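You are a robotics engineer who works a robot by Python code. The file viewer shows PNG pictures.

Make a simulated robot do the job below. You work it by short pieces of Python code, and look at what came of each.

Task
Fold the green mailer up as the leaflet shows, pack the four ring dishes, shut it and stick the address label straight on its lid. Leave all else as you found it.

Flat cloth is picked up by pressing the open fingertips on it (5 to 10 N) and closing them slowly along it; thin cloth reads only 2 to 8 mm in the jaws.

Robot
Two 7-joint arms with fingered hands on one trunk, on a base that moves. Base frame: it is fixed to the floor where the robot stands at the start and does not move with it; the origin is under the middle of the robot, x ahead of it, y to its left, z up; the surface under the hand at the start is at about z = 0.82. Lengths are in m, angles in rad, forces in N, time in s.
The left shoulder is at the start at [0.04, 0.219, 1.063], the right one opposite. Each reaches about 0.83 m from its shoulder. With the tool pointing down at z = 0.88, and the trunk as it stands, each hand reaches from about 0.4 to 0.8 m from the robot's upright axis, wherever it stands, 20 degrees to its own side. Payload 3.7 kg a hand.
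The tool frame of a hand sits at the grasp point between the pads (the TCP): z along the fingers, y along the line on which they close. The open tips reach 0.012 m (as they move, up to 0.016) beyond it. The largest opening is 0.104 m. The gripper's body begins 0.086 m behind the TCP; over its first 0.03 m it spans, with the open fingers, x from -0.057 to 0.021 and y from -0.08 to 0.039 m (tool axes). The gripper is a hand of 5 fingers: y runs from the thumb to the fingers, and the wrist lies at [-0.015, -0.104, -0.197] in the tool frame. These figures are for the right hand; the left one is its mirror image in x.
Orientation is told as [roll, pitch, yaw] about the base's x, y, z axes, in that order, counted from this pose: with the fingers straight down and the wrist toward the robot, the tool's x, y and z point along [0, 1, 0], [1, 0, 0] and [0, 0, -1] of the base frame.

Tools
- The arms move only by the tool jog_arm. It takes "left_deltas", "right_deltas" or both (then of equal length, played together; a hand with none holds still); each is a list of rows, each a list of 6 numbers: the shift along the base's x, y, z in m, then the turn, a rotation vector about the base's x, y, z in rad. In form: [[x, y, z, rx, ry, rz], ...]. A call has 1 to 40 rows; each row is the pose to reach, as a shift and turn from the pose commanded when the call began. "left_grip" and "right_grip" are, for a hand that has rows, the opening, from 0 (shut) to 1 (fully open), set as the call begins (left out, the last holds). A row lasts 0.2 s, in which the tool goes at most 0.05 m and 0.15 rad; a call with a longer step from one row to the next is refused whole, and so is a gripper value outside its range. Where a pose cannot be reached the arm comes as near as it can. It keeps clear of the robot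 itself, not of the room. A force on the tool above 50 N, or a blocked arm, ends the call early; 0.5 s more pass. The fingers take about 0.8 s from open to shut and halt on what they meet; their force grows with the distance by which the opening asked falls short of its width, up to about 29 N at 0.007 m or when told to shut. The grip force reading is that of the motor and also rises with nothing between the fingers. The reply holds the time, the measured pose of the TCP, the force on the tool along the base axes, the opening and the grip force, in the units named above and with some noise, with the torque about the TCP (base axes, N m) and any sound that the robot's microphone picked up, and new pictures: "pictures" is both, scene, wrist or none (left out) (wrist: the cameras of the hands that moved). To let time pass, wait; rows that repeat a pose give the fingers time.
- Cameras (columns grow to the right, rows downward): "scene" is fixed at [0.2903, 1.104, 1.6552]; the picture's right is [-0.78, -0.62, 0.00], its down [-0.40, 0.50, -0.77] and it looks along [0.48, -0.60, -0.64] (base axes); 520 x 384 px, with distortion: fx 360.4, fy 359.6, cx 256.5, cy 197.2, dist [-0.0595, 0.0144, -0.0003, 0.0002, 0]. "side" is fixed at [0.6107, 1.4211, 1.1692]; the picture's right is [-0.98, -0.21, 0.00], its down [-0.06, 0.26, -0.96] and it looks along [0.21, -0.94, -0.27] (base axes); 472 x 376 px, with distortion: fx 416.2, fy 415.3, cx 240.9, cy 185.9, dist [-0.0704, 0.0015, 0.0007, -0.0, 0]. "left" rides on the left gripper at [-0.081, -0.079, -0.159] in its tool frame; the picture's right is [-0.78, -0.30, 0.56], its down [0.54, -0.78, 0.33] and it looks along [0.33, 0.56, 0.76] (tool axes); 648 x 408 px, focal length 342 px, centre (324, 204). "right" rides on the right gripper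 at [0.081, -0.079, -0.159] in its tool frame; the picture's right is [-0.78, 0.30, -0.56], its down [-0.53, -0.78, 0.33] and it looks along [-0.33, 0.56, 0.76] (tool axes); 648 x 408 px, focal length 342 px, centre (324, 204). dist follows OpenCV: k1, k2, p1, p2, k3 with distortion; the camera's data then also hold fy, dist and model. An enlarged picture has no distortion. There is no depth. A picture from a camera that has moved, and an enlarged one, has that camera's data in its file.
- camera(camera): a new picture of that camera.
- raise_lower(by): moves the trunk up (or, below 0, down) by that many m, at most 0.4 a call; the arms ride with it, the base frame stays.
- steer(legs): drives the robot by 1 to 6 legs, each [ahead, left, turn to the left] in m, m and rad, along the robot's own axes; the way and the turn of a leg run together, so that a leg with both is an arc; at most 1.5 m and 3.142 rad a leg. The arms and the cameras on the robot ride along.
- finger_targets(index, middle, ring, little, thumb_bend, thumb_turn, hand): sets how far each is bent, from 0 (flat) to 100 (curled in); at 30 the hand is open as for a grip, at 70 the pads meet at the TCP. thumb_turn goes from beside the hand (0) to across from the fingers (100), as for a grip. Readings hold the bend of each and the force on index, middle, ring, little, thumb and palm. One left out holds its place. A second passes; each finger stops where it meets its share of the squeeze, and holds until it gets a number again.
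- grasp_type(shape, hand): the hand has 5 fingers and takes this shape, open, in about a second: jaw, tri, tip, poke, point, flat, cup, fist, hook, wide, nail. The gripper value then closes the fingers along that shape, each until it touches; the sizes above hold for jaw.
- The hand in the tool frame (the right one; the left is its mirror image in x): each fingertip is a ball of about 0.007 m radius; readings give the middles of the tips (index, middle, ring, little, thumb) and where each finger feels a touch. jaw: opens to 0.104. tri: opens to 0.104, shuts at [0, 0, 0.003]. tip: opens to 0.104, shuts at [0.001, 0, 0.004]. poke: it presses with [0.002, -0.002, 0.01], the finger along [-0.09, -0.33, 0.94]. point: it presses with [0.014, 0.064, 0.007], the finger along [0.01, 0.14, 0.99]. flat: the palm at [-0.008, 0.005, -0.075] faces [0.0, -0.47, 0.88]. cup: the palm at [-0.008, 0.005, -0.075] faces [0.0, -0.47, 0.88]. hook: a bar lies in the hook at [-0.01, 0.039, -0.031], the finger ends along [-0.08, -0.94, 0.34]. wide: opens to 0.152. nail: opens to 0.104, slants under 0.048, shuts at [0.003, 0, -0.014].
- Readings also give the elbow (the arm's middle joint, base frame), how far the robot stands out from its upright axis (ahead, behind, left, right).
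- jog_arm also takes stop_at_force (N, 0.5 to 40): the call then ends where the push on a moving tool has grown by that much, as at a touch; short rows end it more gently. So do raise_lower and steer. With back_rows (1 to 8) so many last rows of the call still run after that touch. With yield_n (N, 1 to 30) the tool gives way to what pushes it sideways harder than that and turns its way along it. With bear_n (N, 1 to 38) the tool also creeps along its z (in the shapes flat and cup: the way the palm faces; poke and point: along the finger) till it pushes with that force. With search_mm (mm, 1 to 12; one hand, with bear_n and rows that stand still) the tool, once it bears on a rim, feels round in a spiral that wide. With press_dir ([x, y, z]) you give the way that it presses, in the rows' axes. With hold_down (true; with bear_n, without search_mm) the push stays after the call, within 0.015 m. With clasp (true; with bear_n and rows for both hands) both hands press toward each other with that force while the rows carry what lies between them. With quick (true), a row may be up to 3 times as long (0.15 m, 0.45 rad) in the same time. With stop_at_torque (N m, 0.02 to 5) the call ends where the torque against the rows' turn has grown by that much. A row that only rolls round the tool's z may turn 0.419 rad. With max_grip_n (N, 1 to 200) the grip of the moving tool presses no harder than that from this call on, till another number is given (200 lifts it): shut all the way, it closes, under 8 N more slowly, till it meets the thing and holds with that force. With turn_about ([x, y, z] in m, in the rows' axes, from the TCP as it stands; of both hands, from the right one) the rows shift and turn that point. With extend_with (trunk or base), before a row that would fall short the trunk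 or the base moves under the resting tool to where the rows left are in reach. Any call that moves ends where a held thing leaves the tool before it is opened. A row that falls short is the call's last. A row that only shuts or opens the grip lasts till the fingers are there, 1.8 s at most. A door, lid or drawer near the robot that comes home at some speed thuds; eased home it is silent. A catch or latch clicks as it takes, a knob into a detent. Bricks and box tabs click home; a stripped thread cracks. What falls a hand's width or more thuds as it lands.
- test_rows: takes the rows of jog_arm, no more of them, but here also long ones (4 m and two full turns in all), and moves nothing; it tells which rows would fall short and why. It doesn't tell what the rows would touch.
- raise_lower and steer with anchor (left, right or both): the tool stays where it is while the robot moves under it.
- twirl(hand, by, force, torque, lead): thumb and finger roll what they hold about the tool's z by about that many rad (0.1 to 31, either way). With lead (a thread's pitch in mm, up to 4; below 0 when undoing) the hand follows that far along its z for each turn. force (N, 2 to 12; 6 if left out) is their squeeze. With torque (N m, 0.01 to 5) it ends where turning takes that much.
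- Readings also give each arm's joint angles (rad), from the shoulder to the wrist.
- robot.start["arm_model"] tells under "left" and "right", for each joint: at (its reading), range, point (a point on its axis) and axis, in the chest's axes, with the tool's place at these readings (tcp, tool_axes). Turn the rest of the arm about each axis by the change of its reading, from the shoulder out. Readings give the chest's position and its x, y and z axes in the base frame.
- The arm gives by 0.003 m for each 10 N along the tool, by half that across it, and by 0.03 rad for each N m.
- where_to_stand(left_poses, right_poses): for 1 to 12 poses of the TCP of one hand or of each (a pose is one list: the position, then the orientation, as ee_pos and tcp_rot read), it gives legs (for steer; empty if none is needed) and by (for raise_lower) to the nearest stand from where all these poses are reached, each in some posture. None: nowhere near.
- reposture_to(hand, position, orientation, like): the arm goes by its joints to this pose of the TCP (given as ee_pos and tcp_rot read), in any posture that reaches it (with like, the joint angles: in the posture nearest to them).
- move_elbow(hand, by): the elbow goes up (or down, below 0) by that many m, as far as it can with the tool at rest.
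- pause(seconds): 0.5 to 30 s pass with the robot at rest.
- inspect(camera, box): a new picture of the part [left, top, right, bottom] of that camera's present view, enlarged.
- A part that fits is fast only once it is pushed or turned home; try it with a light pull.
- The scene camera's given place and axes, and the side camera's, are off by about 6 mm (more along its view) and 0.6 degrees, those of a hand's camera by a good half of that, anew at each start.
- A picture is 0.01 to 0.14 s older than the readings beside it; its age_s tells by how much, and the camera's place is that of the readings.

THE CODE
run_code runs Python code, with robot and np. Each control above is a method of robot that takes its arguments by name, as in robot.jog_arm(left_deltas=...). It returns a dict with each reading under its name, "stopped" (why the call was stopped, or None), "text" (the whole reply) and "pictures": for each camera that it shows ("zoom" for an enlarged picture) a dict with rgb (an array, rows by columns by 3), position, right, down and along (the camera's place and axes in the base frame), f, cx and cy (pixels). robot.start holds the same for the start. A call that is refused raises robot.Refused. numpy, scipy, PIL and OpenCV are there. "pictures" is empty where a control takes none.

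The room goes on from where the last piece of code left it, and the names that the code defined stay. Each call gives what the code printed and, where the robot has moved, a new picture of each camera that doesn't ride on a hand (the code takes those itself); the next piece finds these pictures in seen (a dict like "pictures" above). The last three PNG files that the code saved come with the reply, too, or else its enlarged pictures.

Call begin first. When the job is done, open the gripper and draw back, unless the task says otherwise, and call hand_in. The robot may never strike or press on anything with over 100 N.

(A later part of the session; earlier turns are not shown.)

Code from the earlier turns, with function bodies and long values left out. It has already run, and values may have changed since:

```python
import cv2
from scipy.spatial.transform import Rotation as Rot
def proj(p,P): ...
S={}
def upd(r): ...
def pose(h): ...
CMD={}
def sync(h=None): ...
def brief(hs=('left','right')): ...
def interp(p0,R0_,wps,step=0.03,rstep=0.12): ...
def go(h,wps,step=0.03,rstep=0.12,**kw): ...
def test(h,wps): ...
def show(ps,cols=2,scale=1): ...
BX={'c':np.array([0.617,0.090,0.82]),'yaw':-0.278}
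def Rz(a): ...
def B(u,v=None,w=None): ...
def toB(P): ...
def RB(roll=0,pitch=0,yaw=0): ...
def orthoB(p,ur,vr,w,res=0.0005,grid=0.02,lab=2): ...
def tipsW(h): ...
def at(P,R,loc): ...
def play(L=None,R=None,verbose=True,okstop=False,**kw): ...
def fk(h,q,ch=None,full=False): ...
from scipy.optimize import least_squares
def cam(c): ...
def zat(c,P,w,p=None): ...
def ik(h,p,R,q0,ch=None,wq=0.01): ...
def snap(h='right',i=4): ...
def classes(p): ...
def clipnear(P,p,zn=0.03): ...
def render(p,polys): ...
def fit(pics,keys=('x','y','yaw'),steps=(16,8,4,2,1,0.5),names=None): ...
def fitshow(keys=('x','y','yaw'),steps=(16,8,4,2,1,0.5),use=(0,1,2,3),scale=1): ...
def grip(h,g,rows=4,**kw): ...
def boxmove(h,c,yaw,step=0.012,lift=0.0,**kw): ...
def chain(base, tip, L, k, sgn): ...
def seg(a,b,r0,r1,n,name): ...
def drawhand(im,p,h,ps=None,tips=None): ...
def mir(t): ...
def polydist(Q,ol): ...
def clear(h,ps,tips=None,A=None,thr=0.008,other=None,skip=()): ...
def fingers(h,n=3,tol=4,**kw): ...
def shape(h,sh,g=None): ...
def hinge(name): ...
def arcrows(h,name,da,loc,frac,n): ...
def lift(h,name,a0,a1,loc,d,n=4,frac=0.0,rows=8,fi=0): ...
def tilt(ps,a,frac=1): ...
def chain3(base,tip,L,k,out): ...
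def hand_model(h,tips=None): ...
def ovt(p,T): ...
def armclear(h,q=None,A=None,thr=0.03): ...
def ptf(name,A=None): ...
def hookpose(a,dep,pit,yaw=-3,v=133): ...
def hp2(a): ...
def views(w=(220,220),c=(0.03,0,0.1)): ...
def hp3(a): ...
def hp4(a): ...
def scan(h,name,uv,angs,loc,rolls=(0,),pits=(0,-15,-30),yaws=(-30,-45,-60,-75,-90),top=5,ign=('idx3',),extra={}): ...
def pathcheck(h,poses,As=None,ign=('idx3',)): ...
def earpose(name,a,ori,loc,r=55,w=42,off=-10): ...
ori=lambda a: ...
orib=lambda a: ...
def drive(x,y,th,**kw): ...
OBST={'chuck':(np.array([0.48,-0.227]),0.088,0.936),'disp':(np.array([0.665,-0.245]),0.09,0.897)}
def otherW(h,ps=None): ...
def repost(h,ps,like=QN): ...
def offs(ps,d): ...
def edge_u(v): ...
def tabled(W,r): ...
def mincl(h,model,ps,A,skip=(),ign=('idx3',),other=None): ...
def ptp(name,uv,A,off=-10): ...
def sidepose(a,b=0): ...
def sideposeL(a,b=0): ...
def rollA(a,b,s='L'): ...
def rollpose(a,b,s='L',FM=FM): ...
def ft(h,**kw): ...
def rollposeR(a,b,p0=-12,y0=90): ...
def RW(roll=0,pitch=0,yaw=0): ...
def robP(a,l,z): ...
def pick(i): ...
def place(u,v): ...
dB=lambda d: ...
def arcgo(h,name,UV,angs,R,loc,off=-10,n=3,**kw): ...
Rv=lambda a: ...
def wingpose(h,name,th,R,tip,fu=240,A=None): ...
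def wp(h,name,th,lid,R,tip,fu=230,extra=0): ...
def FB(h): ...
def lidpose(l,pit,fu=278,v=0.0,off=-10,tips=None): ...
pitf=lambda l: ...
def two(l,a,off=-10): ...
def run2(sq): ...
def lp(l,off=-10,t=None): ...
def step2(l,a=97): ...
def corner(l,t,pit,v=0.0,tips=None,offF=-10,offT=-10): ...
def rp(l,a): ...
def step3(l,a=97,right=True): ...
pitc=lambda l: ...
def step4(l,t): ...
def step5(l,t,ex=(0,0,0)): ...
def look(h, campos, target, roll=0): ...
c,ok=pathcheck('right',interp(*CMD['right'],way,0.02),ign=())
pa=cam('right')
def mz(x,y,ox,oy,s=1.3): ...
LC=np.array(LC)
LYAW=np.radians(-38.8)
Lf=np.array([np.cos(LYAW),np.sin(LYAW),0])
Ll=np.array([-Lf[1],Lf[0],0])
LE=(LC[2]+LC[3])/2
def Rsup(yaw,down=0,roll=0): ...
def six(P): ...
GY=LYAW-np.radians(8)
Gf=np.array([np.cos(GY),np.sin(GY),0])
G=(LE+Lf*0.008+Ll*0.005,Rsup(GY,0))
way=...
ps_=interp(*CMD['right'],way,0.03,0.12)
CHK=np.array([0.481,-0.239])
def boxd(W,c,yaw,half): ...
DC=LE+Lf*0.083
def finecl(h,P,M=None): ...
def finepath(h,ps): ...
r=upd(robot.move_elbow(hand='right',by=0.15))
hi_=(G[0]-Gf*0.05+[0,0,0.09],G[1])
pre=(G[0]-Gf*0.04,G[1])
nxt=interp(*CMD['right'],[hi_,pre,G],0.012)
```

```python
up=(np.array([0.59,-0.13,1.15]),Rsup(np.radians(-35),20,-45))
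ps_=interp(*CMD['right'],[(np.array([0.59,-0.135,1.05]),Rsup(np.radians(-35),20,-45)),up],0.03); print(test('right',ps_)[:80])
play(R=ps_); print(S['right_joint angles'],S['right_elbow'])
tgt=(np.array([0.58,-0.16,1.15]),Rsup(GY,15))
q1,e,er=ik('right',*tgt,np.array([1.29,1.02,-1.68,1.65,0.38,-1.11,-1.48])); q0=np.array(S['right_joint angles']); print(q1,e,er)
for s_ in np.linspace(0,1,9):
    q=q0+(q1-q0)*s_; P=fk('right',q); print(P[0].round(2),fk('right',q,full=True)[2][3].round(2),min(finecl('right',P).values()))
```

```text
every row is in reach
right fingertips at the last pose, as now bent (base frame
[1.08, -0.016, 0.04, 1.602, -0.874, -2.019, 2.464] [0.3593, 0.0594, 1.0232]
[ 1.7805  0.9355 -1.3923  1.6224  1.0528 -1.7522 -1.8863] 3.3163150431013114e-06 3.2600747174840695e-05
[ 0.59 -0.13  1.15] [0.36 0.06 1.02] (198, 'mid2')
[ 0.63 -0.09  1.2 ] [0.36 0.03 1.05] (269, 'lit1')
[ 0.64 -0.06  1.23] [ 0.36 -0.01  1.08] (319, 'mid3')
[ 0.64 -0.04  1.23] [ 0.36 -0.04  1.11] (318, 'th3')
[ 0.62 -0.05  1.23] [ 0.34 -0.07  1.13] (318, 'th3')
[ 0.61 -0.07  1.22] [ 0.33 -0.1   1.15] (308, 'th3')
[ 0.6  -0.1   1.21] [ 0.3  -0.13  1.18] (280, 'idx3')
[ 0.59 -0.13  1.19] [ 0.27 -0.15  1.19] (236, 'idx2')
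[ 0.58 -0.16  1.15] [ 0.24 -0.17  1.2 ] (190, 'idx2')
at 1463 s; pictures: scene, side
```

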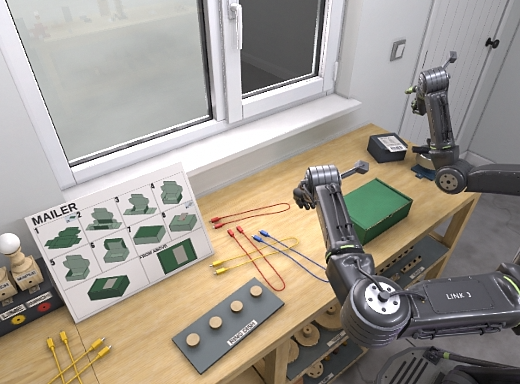

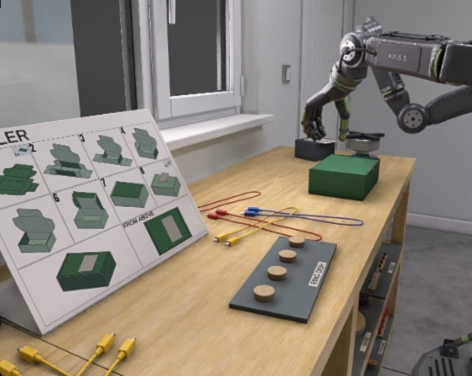

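```python
repost('right',tgt,q1)
hi_=(G[0]-Gf*0.05+[0,0,0.09],G[1]); pre=(G[0]-Gf*0.04,G[1])
nxt=interp(*CMD['right'],[hi_,pre,G],0.02); c=finepath('right',nxt); t=test('right',nxt); print(t[:200]); assert c>6 and t.startswith('every')
go('right',[hi_],step=0.03); print(S['right_joint angles'],S['right_elbow'],armclear('right',thr=0.05))
p_hi=cam('right')
go('right',[pre],step=0.012,stop_at_force=3); brief(['right']); print(S['right_joint angles'],S['right_elbow'])
pa=cam('right')
def drawpts(p,P,col=(255,0,0),im=None):
    im=np.ascontiguousarray(np.asarray(p['rgb']).astype(np.uint8)).copy() if im is None else im
    uv=proj(p,np.array(P))
    for i in range(len(uv)): cv2.line(im,tuple(int(x) for x in np.round(uv[i]*16)),tuple(int(x) for x in np.round(uv[(i+1)%len(uv)]*16)),col,1,cv2.LINE_AA,4)
    return im
show([drawpts(p_hi,LC),drawpts(pa,LC),zat('scene',LE,80),zat('side',LE,70)],2,1.3)
```

```text
ik [ 1.7805  0.9355 -1.3923  1.6224  1.0528 -1.7522 -1.8863] 0.0 0.0
   [1.768, 0.932, -1.367, 1.632, 1.047, -1.773, -1.885] [0.2424, -0.175, 1.1995] None
{'jawA': (22, 'th1'), 'jawB': (43, 'cam'), 'body': (40, 'idx1'), 'foot': (26, 'idx1'), 'disp': (9, 'mid3'), 'table': (25, 'mid1'), 'box': (79, 'wrist')}
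every row is in reach
right fingertips at the last pose, as now bent (base frame): [[0.605, -0.201, 0.874], [0.619, -0.189, 0.873], [0.59, -0.135, 0.903], [0.594, -0.122, 0.904], [0.611, -0.194, 0.919
[1.438, 1.007, -1.599, 1.874, 0.534, -1.517, -1.47] [0.2272, -0.1898, 1.1273] {}
right pos [ 0.5826 -0.1632  0.8957] rpy [ 2.617  1.566 -1.347] F [-0.1, 0.2, 0.4] w 0.0317 ff [0.1, 0.0, 0.0, 0.0, 0.1, 0.1]
[1.267, 0.946, -1.658, 1.735, 0.377, -1.377, -1.346] [0.236, -0.1787, 1.0894]
at 1475 s; pictures: scene, side, v143.png
```

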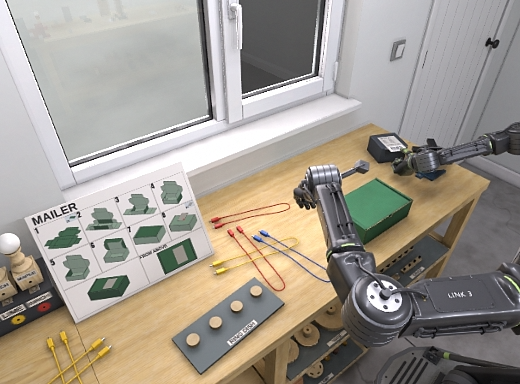

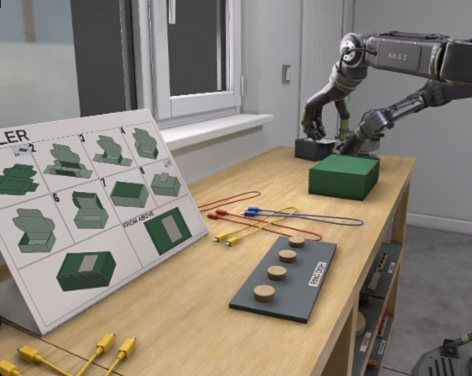

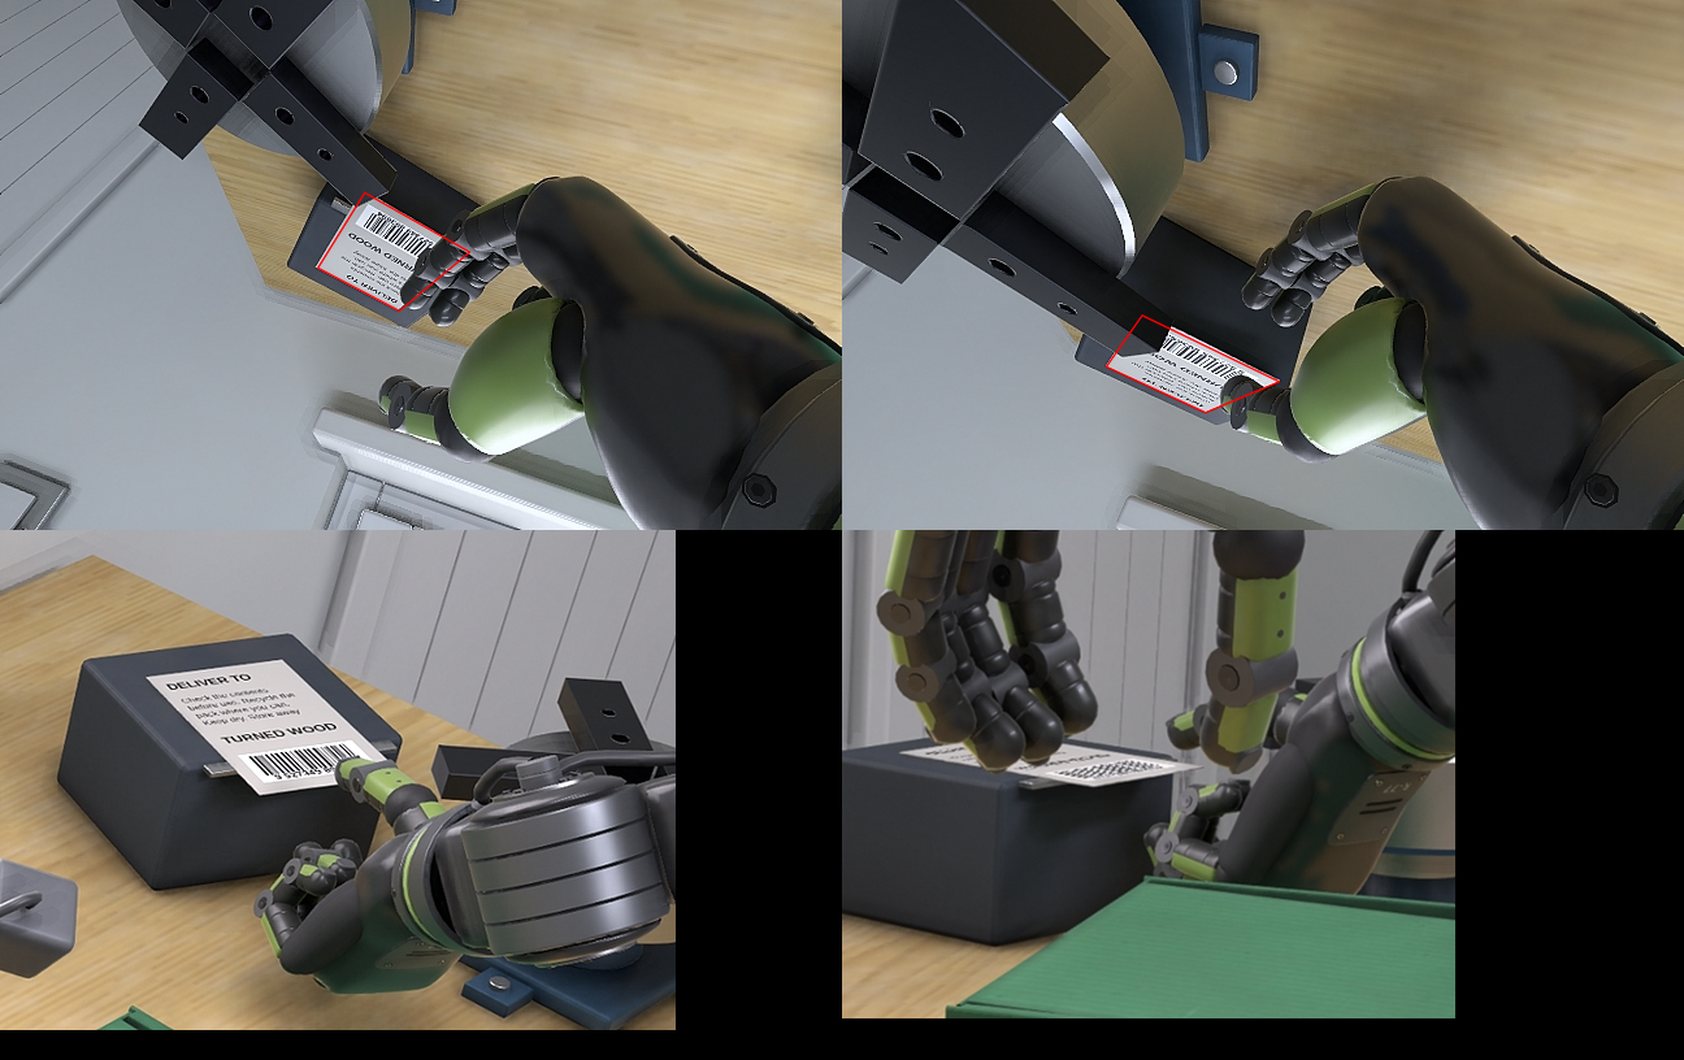

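```python
go('left',[(B(-0.02,0.42,0.30),RB(-15,0,-20))],step=0.04)
go('right',[G],step=0.006,stop_at_force=2.5); upd(robot.pause(seconds=0.5)); brief(['right']); print((tipsW('right')[[0,1,4]]-LE)@np.stack([Lf,Ll,[0,0,1]],1))
i0=zat('side',LE,50); i1=zat('right',LE+Lf*0.03,260)
grip('right',0.12,3,max_grip_n=12); grip('right',0.0,6,max_grip_n=12); brief(['right']); print((tipsW('right')[[0,1,4]]-LE)@np.stack([Lf,Ll,[0,0,1]],1))
show([i0,i1,zat('side',LE,50),zat('right',LE+Lf*0.03,260),zat('scene',LE,70)],3,1.1)
```

```text
right pos [ 0.6105 -0.1923  0.8962] rpy [ 2.491  1.568 -1.47 ] F [0.4, -0.3, 0.1] w 0.0317 ff [0.1, 0.1, 0.1, 0.1, 0.0, 0.0]
[[ 0.0126 -0.0022 -0.0226]
 [ 0.0155  0.0156 -0.0237]
 [ 0.0128  0.0064  0.0227]]
right pos [ 0.6104 -0.1924  0.8962] rpy [ 2.52   1.568 -1.443] F [0.8, 0.3, -0.5] w 0.0 ff [5.8, 4.6, 0.0, 0.0, 10.7, 0.0]
[[ 0.0126 -0.0019 -0.0055]
 [ 0.0139  0.0145 -0.0065]
 [ 0.0127  0.0069  0.0042]]
at 1483 s; pictures: scene, side
```

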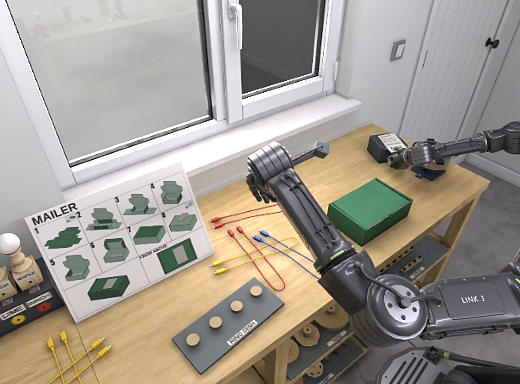

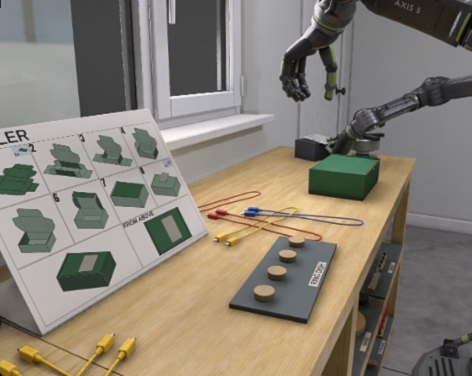

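```python
show([i0,zat('side',LE,50),zat('right',LE+Lf*0.03,260),zat('scene',LE,70)],2,1.3)
```

```text
at 1483 s; pictures: v145.png
```

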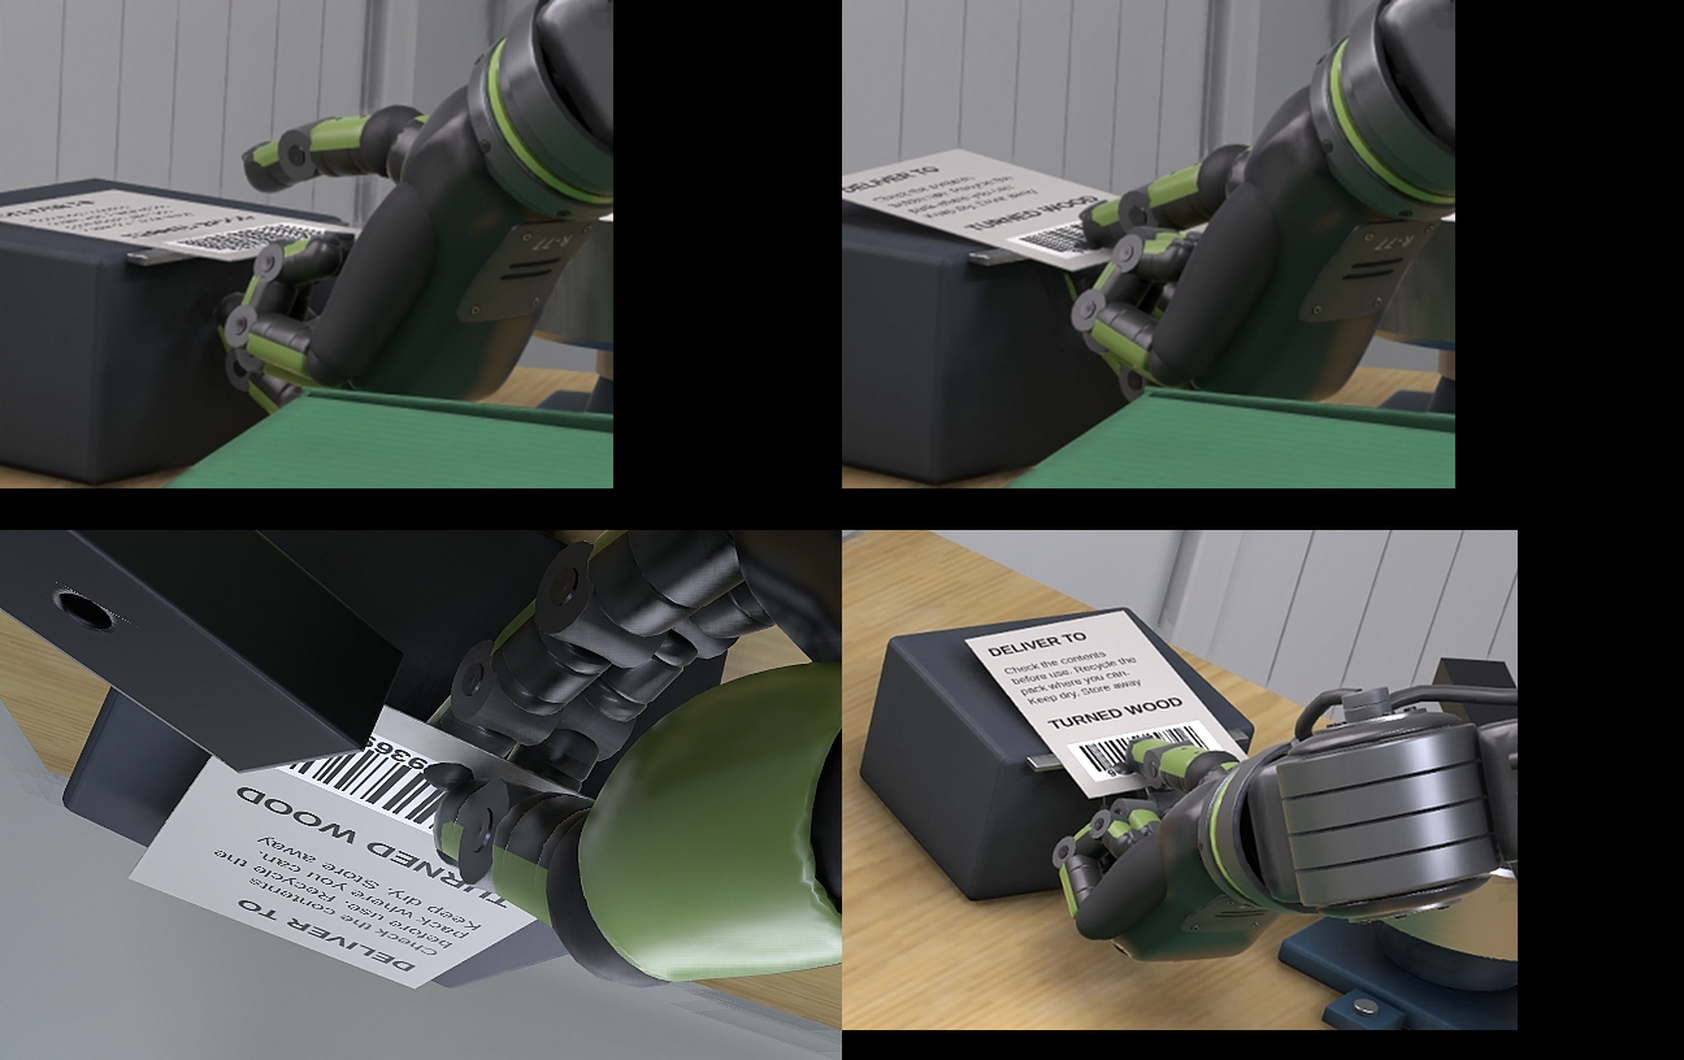

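```python
p,R=CMD['right']
go('right',[(p-Gf*0.008+[0,0,0.008],R),(p-Gf*0.015+[0,0,0.03],R)],step=0.004,stop_at_force=4); brief(['right'])
way=[(p-Gf*0.015+[0,0,0.09],R),(np.array([0.60,-0.04,1.0]),Rsup(np.radians(-25),10))]
ps_=interp(*CMD['right'],way,0.015,0.05); c=finepath('right',ps_); t=test('right',ps_); assert c>6 and t.startswith('every')
play(R=ps_); brief(['right']); print(S['right_joint angles'],S['right_elbow'])
P=pose('right'); LM=P[0]+P[1]@[0,0,0.05]
z1=zat('right',LM,260); z2=zat('scene',LM,70); z3=zat('side',LM,70)
show([z1,z2,z3],2,1.3)
```

```text
right pos [ 0.5977 -0.1804  0.9274] rpy [ 2.51   1.567 -1.453] F [0.4, 0.2, 0.1] w 0.0 ff [5.8, 4.9, 0.0, 0.0, 10.7, 0.0]
{'jawA': (20, 'idx1'), 'jawB': (70, 'palm'), 'body': (41, 'idx1'), 'foot': (72, 'palm'), 'disp': (44, 'mid3'), 'table': (79, 'palm'), 'box': (82, 'palm')}
right pos [ 0.5998 -0.0376  0.998 ] rpy [-0.023  1.397  2.684] F [0.0, 0.2, -0.8] w 0.0 ff [5.5, 5.2, 0.0, 0.1, 10.8, 0.1]
[1.501, 0.913, -1.536, 1.946, 0.782, -1.422, -1.717] [0.2504, -0.1733, 1.1371]
at 1489 s; pictures: scene, side, v146.png
```

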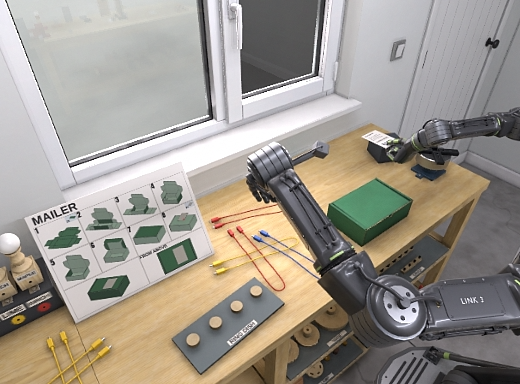

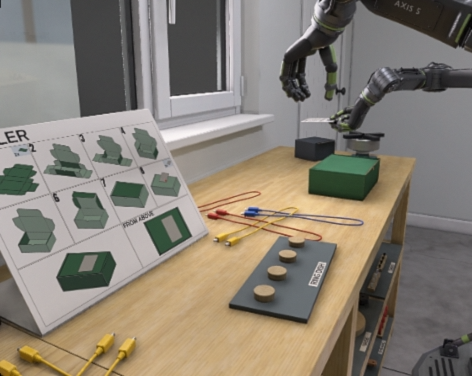

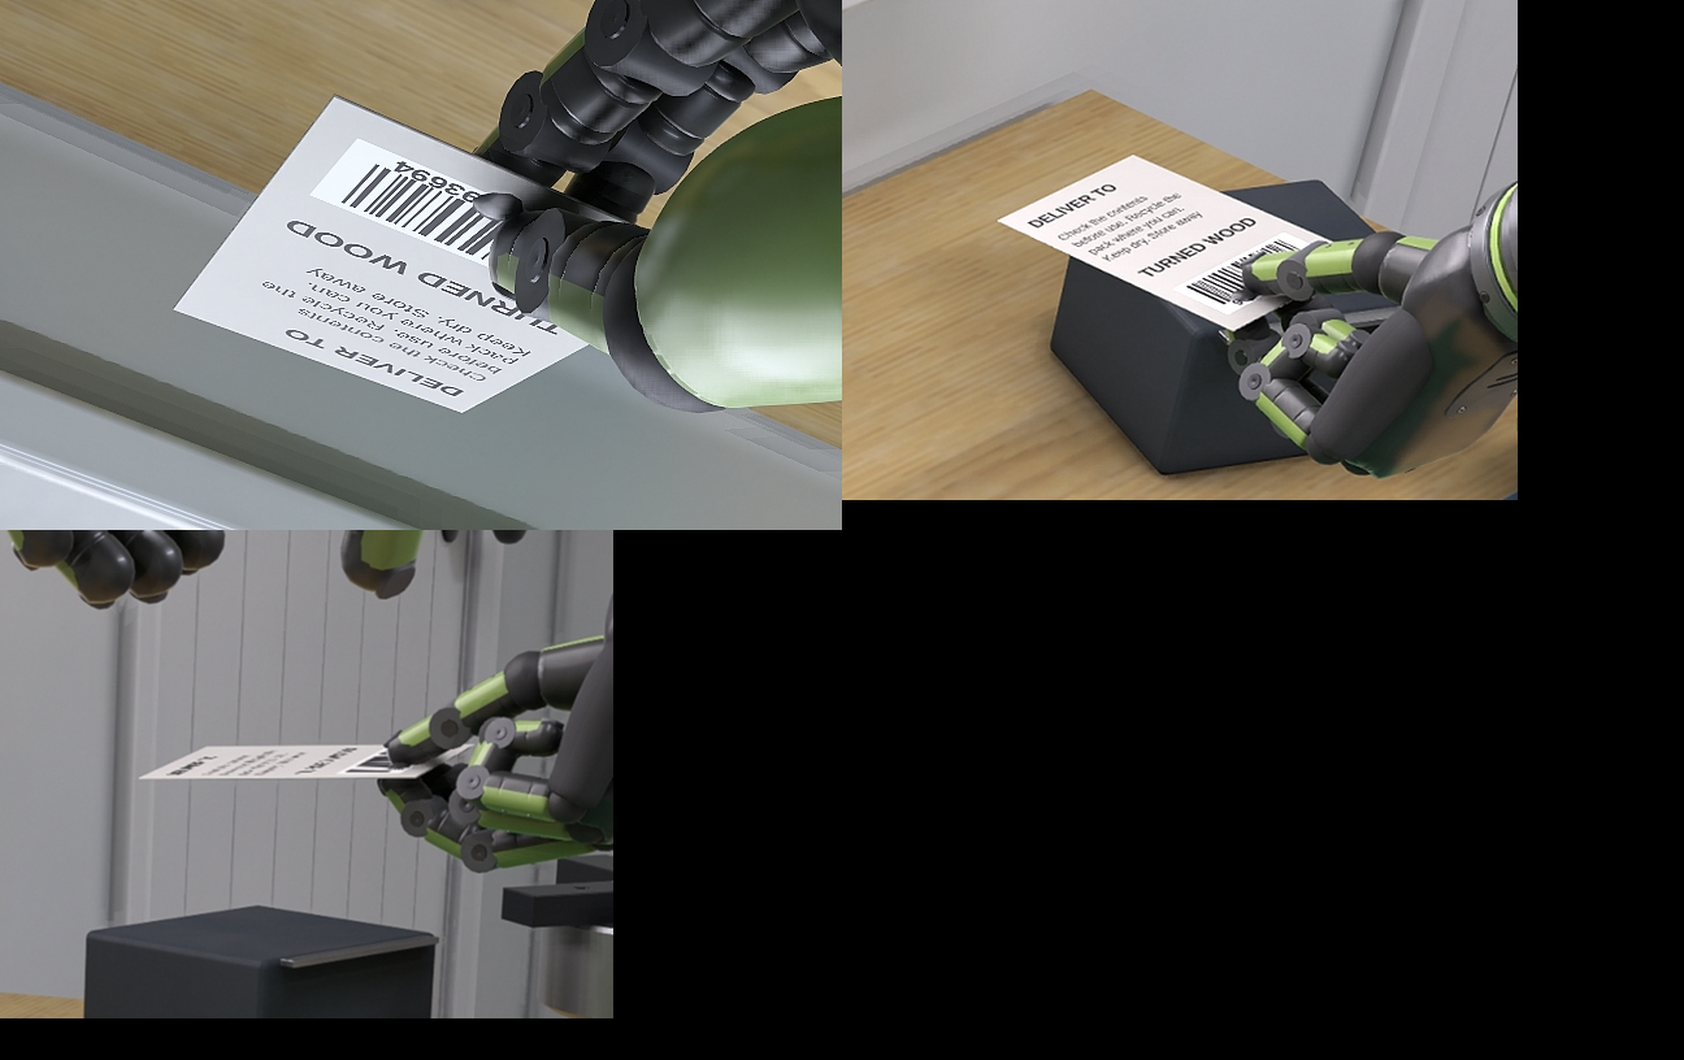

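```python
LL,LW=0.114,0.0757
LCs={'TL':[LL/2,LW/2,0],'TR':[LL/2,-LW/2,0],'BR':[-LL/2,-LW/2,0],'BL':[-LL/2,LW/2,0]}
def fitlabel(obs,x0):
    def f(x):
        R=Rot.from_rotvec(x[3:]).as_matrix(); return np.concatenate([(proj(p,x[:3]+R@np.array(LCs[k]))-np.array(uv))*np.linalg.norm(x[:3]-p['position'])/p['f']*1000 for p,k,uv in obs])
    s=least_squares(f,x0); print('res mm',s.fun.round(1)); return s.x[:3],Rot.from_rotvec(s.x[3:]).as_matrix()
obs=[(z1,'BR',mz(335,96,0,0)),(z1,'TR',mz(174,310,0,0)),(z1,'TL',mz(463,412,0,0)),(z2,'TL',mz(998,220,842,0)),(z2,'TR',mz(1133,155,842,0)),(z2,'BL',mz(1232,331,842,0)),(z3,'TL',mz(138,778,0,530)),(z3,'TR',mz(207,747,0,530))]
lc,lR=fitlabel(obs,np.r_[LM,0,0,np.radians(-17)])
print(lc,Rot.from_matrix(lR).as_euler('xyz',degrees=True))
LT=(P[1].T@(lc-P[0]),P[1].T@lR); print(LT)
lc2,lR2=fitlabel(obs[:3]+obs[3:6],np.r_[LM,0,0,np.radians(-17)]); print(lc2,Rot.from_matrix(lR2).as_euler('xyz',degrees=True))
# left camera over the box
way=[(B(-0.02,0.22,0.26),RB(-10,0,-10))]
go('left',way,step=0.035)
pl=cam('left'); zb=zat('scene',B(0,0,0.07),120)
show([orthoB(pl,(-0.11,0.11),(-0.15,0.15),0.077,0.0004,0.02),orthoB(zb,(-0.11,0.11),(-0.15,0.15),0.077,0.0004,0.02),pl],2,1.2)
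```

```text
res mm [ 0.5  0.2 -0.2 -0.3  0.   0.1  0.4  0.1  0.9  0.2  0.8  0.1 -1.   0.  -1.3 -0.2]
[ 0.6439 -0.0576  0.996 ] [ -3.8123   4.1673 -17.7745]
(array([-0.0005, -0.0064,  0.0481]), array([[-0.1238, -0.9892, -0.0789],
       [-0.099 ,  0.0915, -0.9909],
       [ 0.9874, -0.1148, -0.1093]]))
res mm [ 0.1  0.1 -0.2 -0.1 -0.1  0.2 -0.3  0.   0.   0.1  0.3  0.1]
[ 0.6447 -0.0579  0.9957] [ -3.775    4.0287 -17.6179]
at 1491 s; pictures: scene, side, v147.png
```

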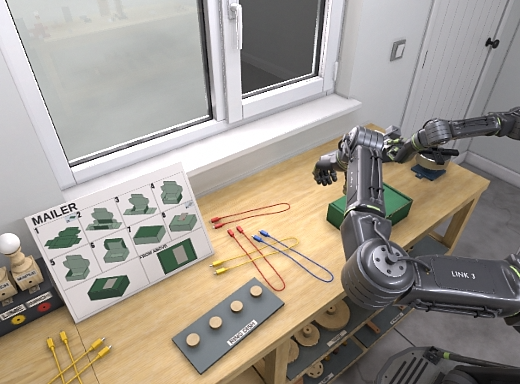

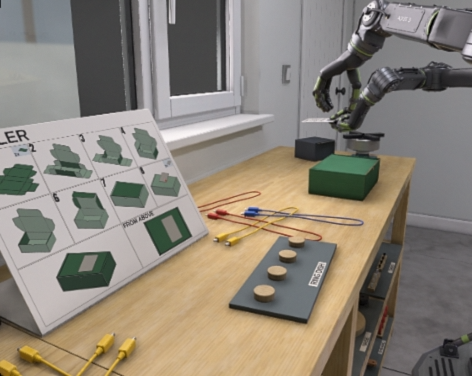

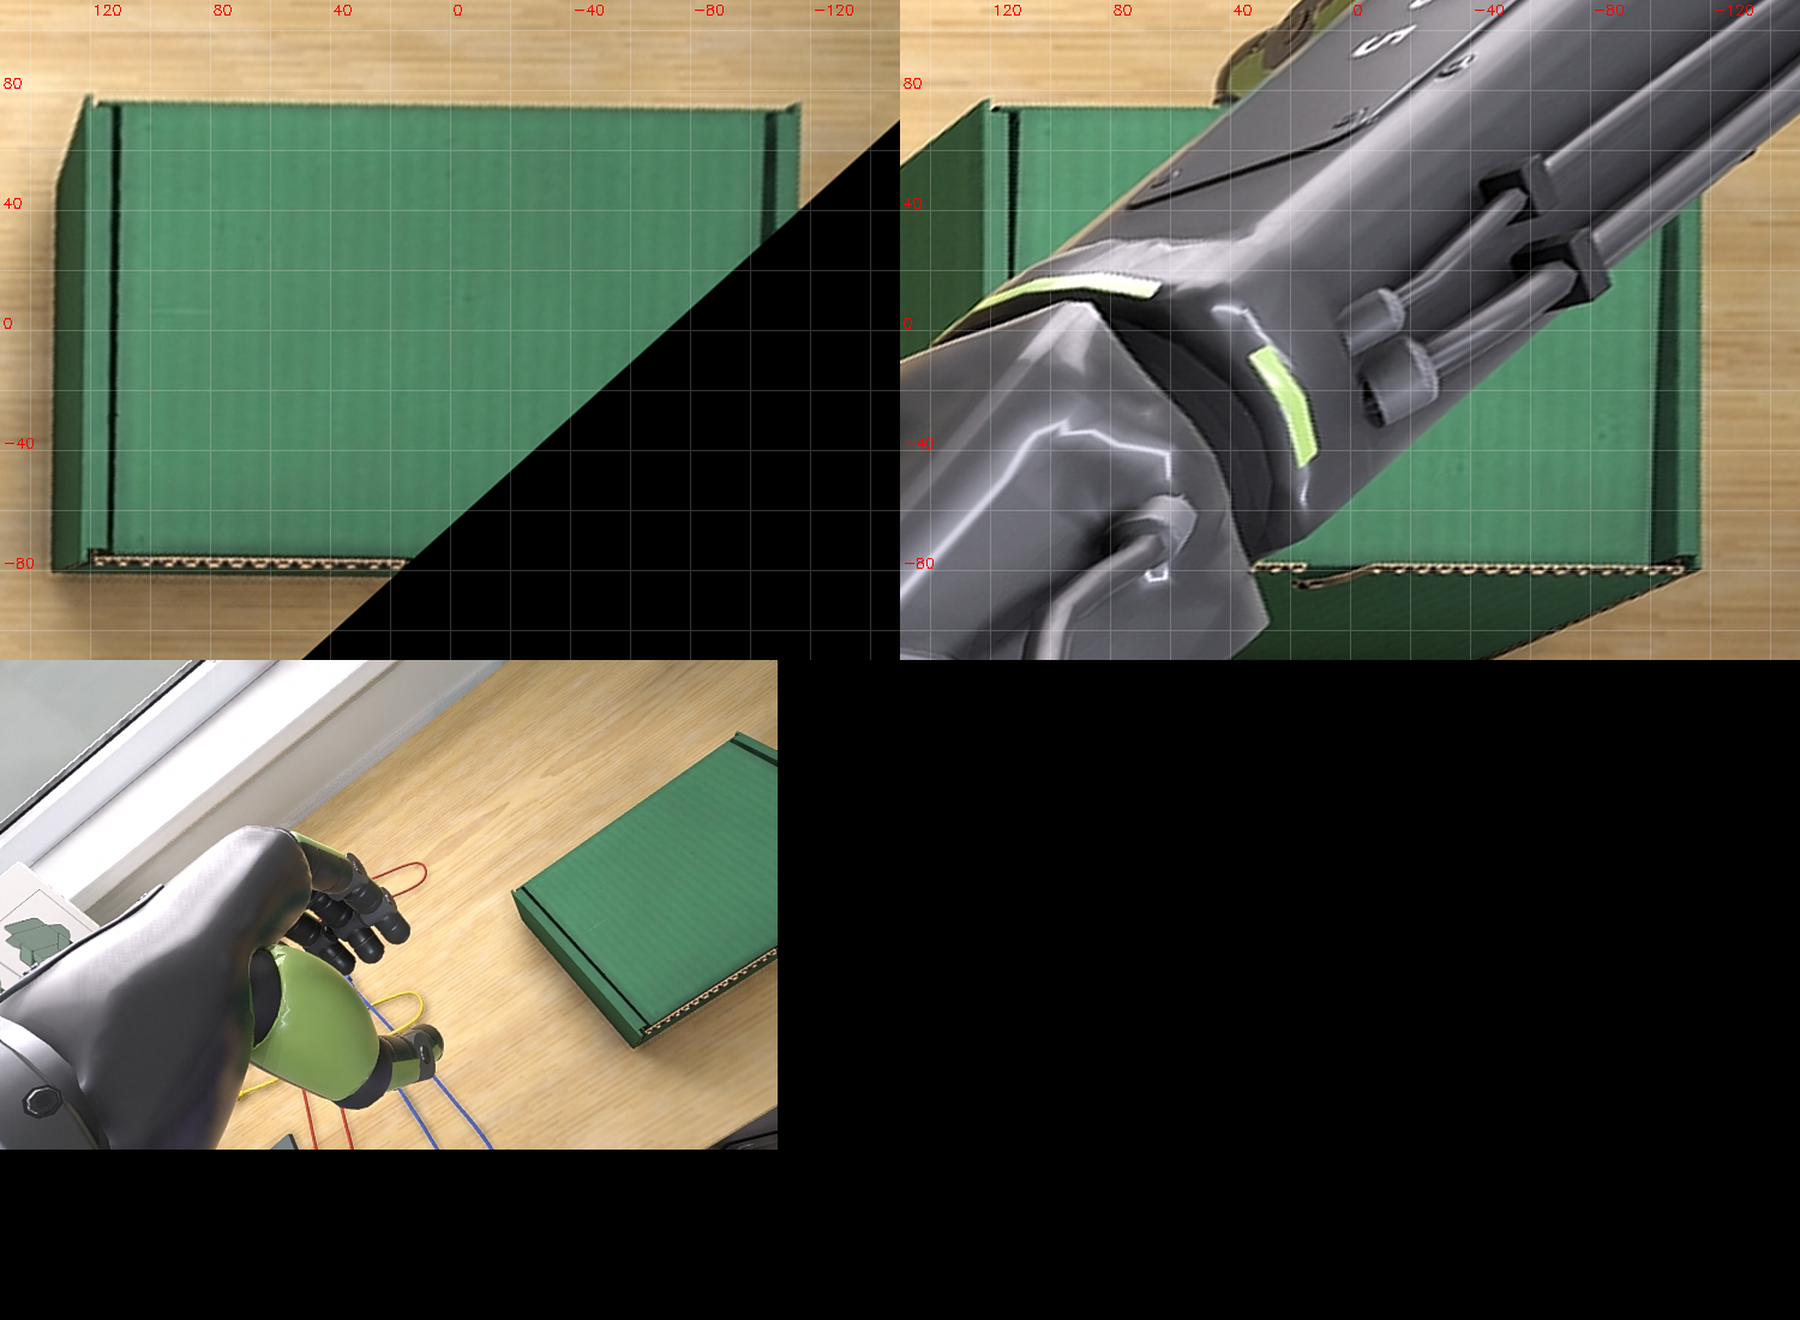

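```python
BX['c']=B(-0.001,0.002,0); BX['yaw']=-0.258
lc,lR=(lc+lc2)/2,lR2; LT=(P[1].T@(lc-P[0]),P[1].T@lR)
def labpose(tilt,wfar,uf=0.057,v=-0.020,dyaw=0):
    Rl=Rz(BX['yaw']+dyaw)@Rot.from_euler('y',tilt,degrees=True).as_matrix()
    c=B(uf,v,wfar)-Rl@np.array([LL/2,0,0]); R=Rl@LT[1].T
    return (c-R@LT[0],R)
for t_ in (14,16,18,20): print(t_,finecl('right',labpose(t_,0.0765))['box'],toB(labpose(t_,0.0765)[0]))
shape('left','point'); tipL=np.array(S['left_fingertips'][0])
RP=RB(-20,-10,-35)
wait=at(B(0.05,0.10,0.16),RP,tipL)
c,ok=pathcheck('left',interp(*CMD['left'],[wait],0.02),ign=()); assert ok and c>0.01
go('left',[wait],step=0.03)
H0=labpose(18,0.0765+0.012)
ps_=interp(*CMD['right'],[offs(H0,[0,-0.02,0.045]),H0],0.015,0.05); c=finepath('right',ps_); pathcheck('right',ps_); t=test('right',ps_+[labpose(18,0.0765),offs(labpose(25,0.0765),[-0.05,0,0.0])]); print(t[:200]); assert c>6 and t.startswith('every')
play(R=ps_); upd(robot.pause(seconds=0.5)); brief(['right']); print(S['right_joint angles'],S['right_elbow'],armclear('right'))
P=pose('right'); LM=P[0]+P[1]@LT[0]
def labcorn(P): return [P[0]+P[1]@(LT[0]+LT[1]@np.array(LCs[k])) for k in('TL','TR','BR','BL')]
def boxtop(w=0.0765): return [B(0.076,0.1195,w),B(0.076,-0.1195,w),B(-0.079,-0.1195,w),B(-0.079,0.1195,w)]
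z1=zat('right',LM,420); z2=zat('scene',LM,110); z3=zat('side',LM,100); z4=zat('left',LM,420)
show([drawpts(z,boxtop(),(255,255,0),drawpts(z,labcorn(P))) for z in(z1,z4,z2,z3)],2,1.3)
```

```text
14 (-1, 'mid2') [-0.0456 -0.0142  0.1012]
16 (4, 'mid2') [-0.0447 -0.0142  0.1047]
18 (9, 'mid2') [-0.0437 -0.0142  0.1083]
20 (13, 'mid2') [-0.0425 -0.0142  0.1118]
  check left 76.1 ('idx3-inL', 6) every row is in reach
{'jawA': (160, 'idx2'), 'jawB': (167, 'palm'), 'body': (172, 'idx1'), 'foot': (194, 'idx1'), 'disp': (166, 'idx3'), 'table': (98, 'mid1'), 'box': (20, 'mid1')}
  check right 22.6 ('mid2-lid', 18) every row is in reach
every row is in reach
right fingertips at the last pose, as now bent (base frame): [[0.462, 0.172, 0.934], [0.468, 0.189, 0.934], [0.426, 0.224, 0.978], [0.427, 0.236, 0.982], [0.47, 0.178, 0.943]]
right pos [0.511  0.1691 0.9424] rpy [-0.09   1.151  2.658] F [-0.2, 0.4, -1.1] w 0.0 ff [5.3, 5.9, 0.0, 0.1, 11.2, 0.0]
[1.415, 0.443, -1.552, 2.066, 0.929, -1.728, -1.262] [0.3517, -0.0607, 1.1127] {}
at 1500 s; pictures: scene, side, v148.png
```

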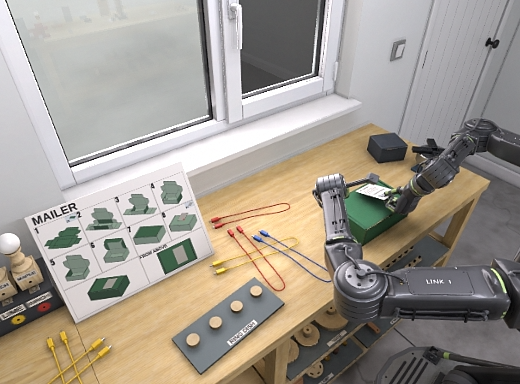

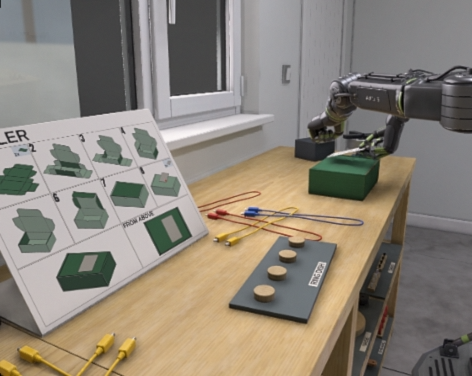

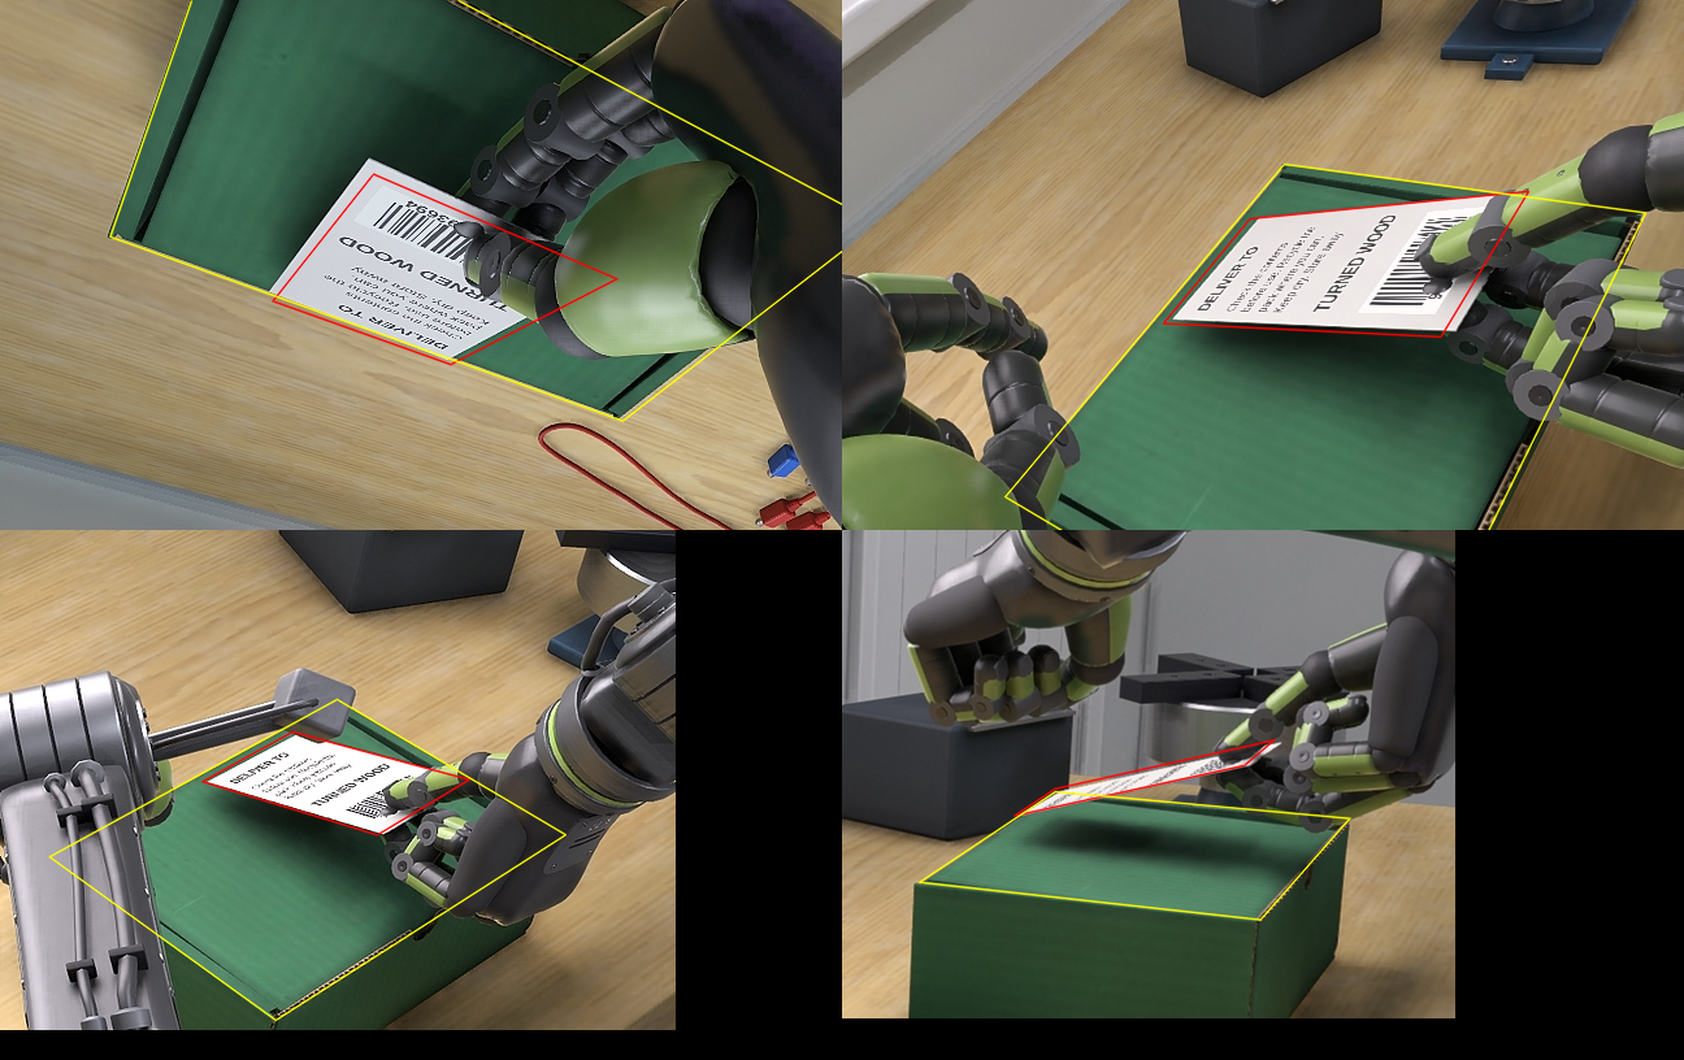

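```python
obs=[(z1,'BR',mz(369,158,0,0)),(z1,'TR',mz(271,292,0,0)),(z1,'TL',mz(453,358,0,0)),(z4,'TR',mz(1259,218,842,0)),(z4,'TL',mz(1176,321,842,0)),(z4,'BL',mz(1456,331,842,0)),(z2,'TL',mz(208,783,0,530)),(z2,'TR',mz(296,735,0,530)),(z2,'BL',mz(385,833,0,530))]
x0=np.r_[LM,Rot.from_matrix(P[1]@LT[1]).as_rotvec()]
for ob in (obs,obs[:6],obs[3:]):
    lc,lR=fitlabel(ob,x0); print(toB(lc),Rot.from_matrix(Rz(-BX['yaw'])@lR).as_euler('xyz',degrees=True),'far corners',toB(lc+np.array([LCs['TL'],LCs['TR']])@lR.T))
lc,lR=fitlabel(obs,x0); LT_old=LT; LT=(P[1].T@(lc-P[0]),P[1].T@lR); print(LT[0],LT_old[0])
show([orthoB(z,(-0.1,0.1),(-0.14,0.14),0.0765,0.0004,0.02) for z in (z1,z4,z2)],2,1.2)
```

```text
res mm [-0.3  0.6  0.3 -0.2 -0.9  0.4 -0.5  0.8 -1.8  0.5  0.   0.   0.7 -0.1  1.4  0.1  0.7  0.7]
[ 0.0028 -0.021   0.1078] [ 1.3236 18.0366  0.6395] far corners [[ 0.0568  0.0175  0.091 ]
 [ 0.0571 -0.0582  0.0893]]
res mm [-0.   0.5 -0.  -0.3 -1.   0.1  0.3  0.3 -1.2  0.3  0.8  0.3]
[ 0.0022 -0.0212  0.1081] [ 0.9694 18.0208  0.3951] far corners [[ 0.0563  0.017   0.091 ]
 [ 0.0564 -0.0586  0.0898]]
res mm [-0.6  0.5 -1.6  0.6 -0.5 -0.4  0.7  0.2  1.3 -0.3  0.6  0.5]
[ 0.0033 -0.0217  0.1074] [ 0.8235 18.259   0.6475] far corners [[ 0.0572  0.0167  0.0901]
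 [ 0.0577 -0.059   0.089 ]]
res mm [-0.3  0.6  0.3 -0.2 -0.9  0.4 -0.5  0.8 -1.8  0.5  0.   0.   0.7 -0.1  1.4  0.1  0.7  0.7]
[ 0.0023 -0.0051  0.046 ] [-0.0005 -0.0063  0.0485]
at 1500 s; pictures: v149.png
```

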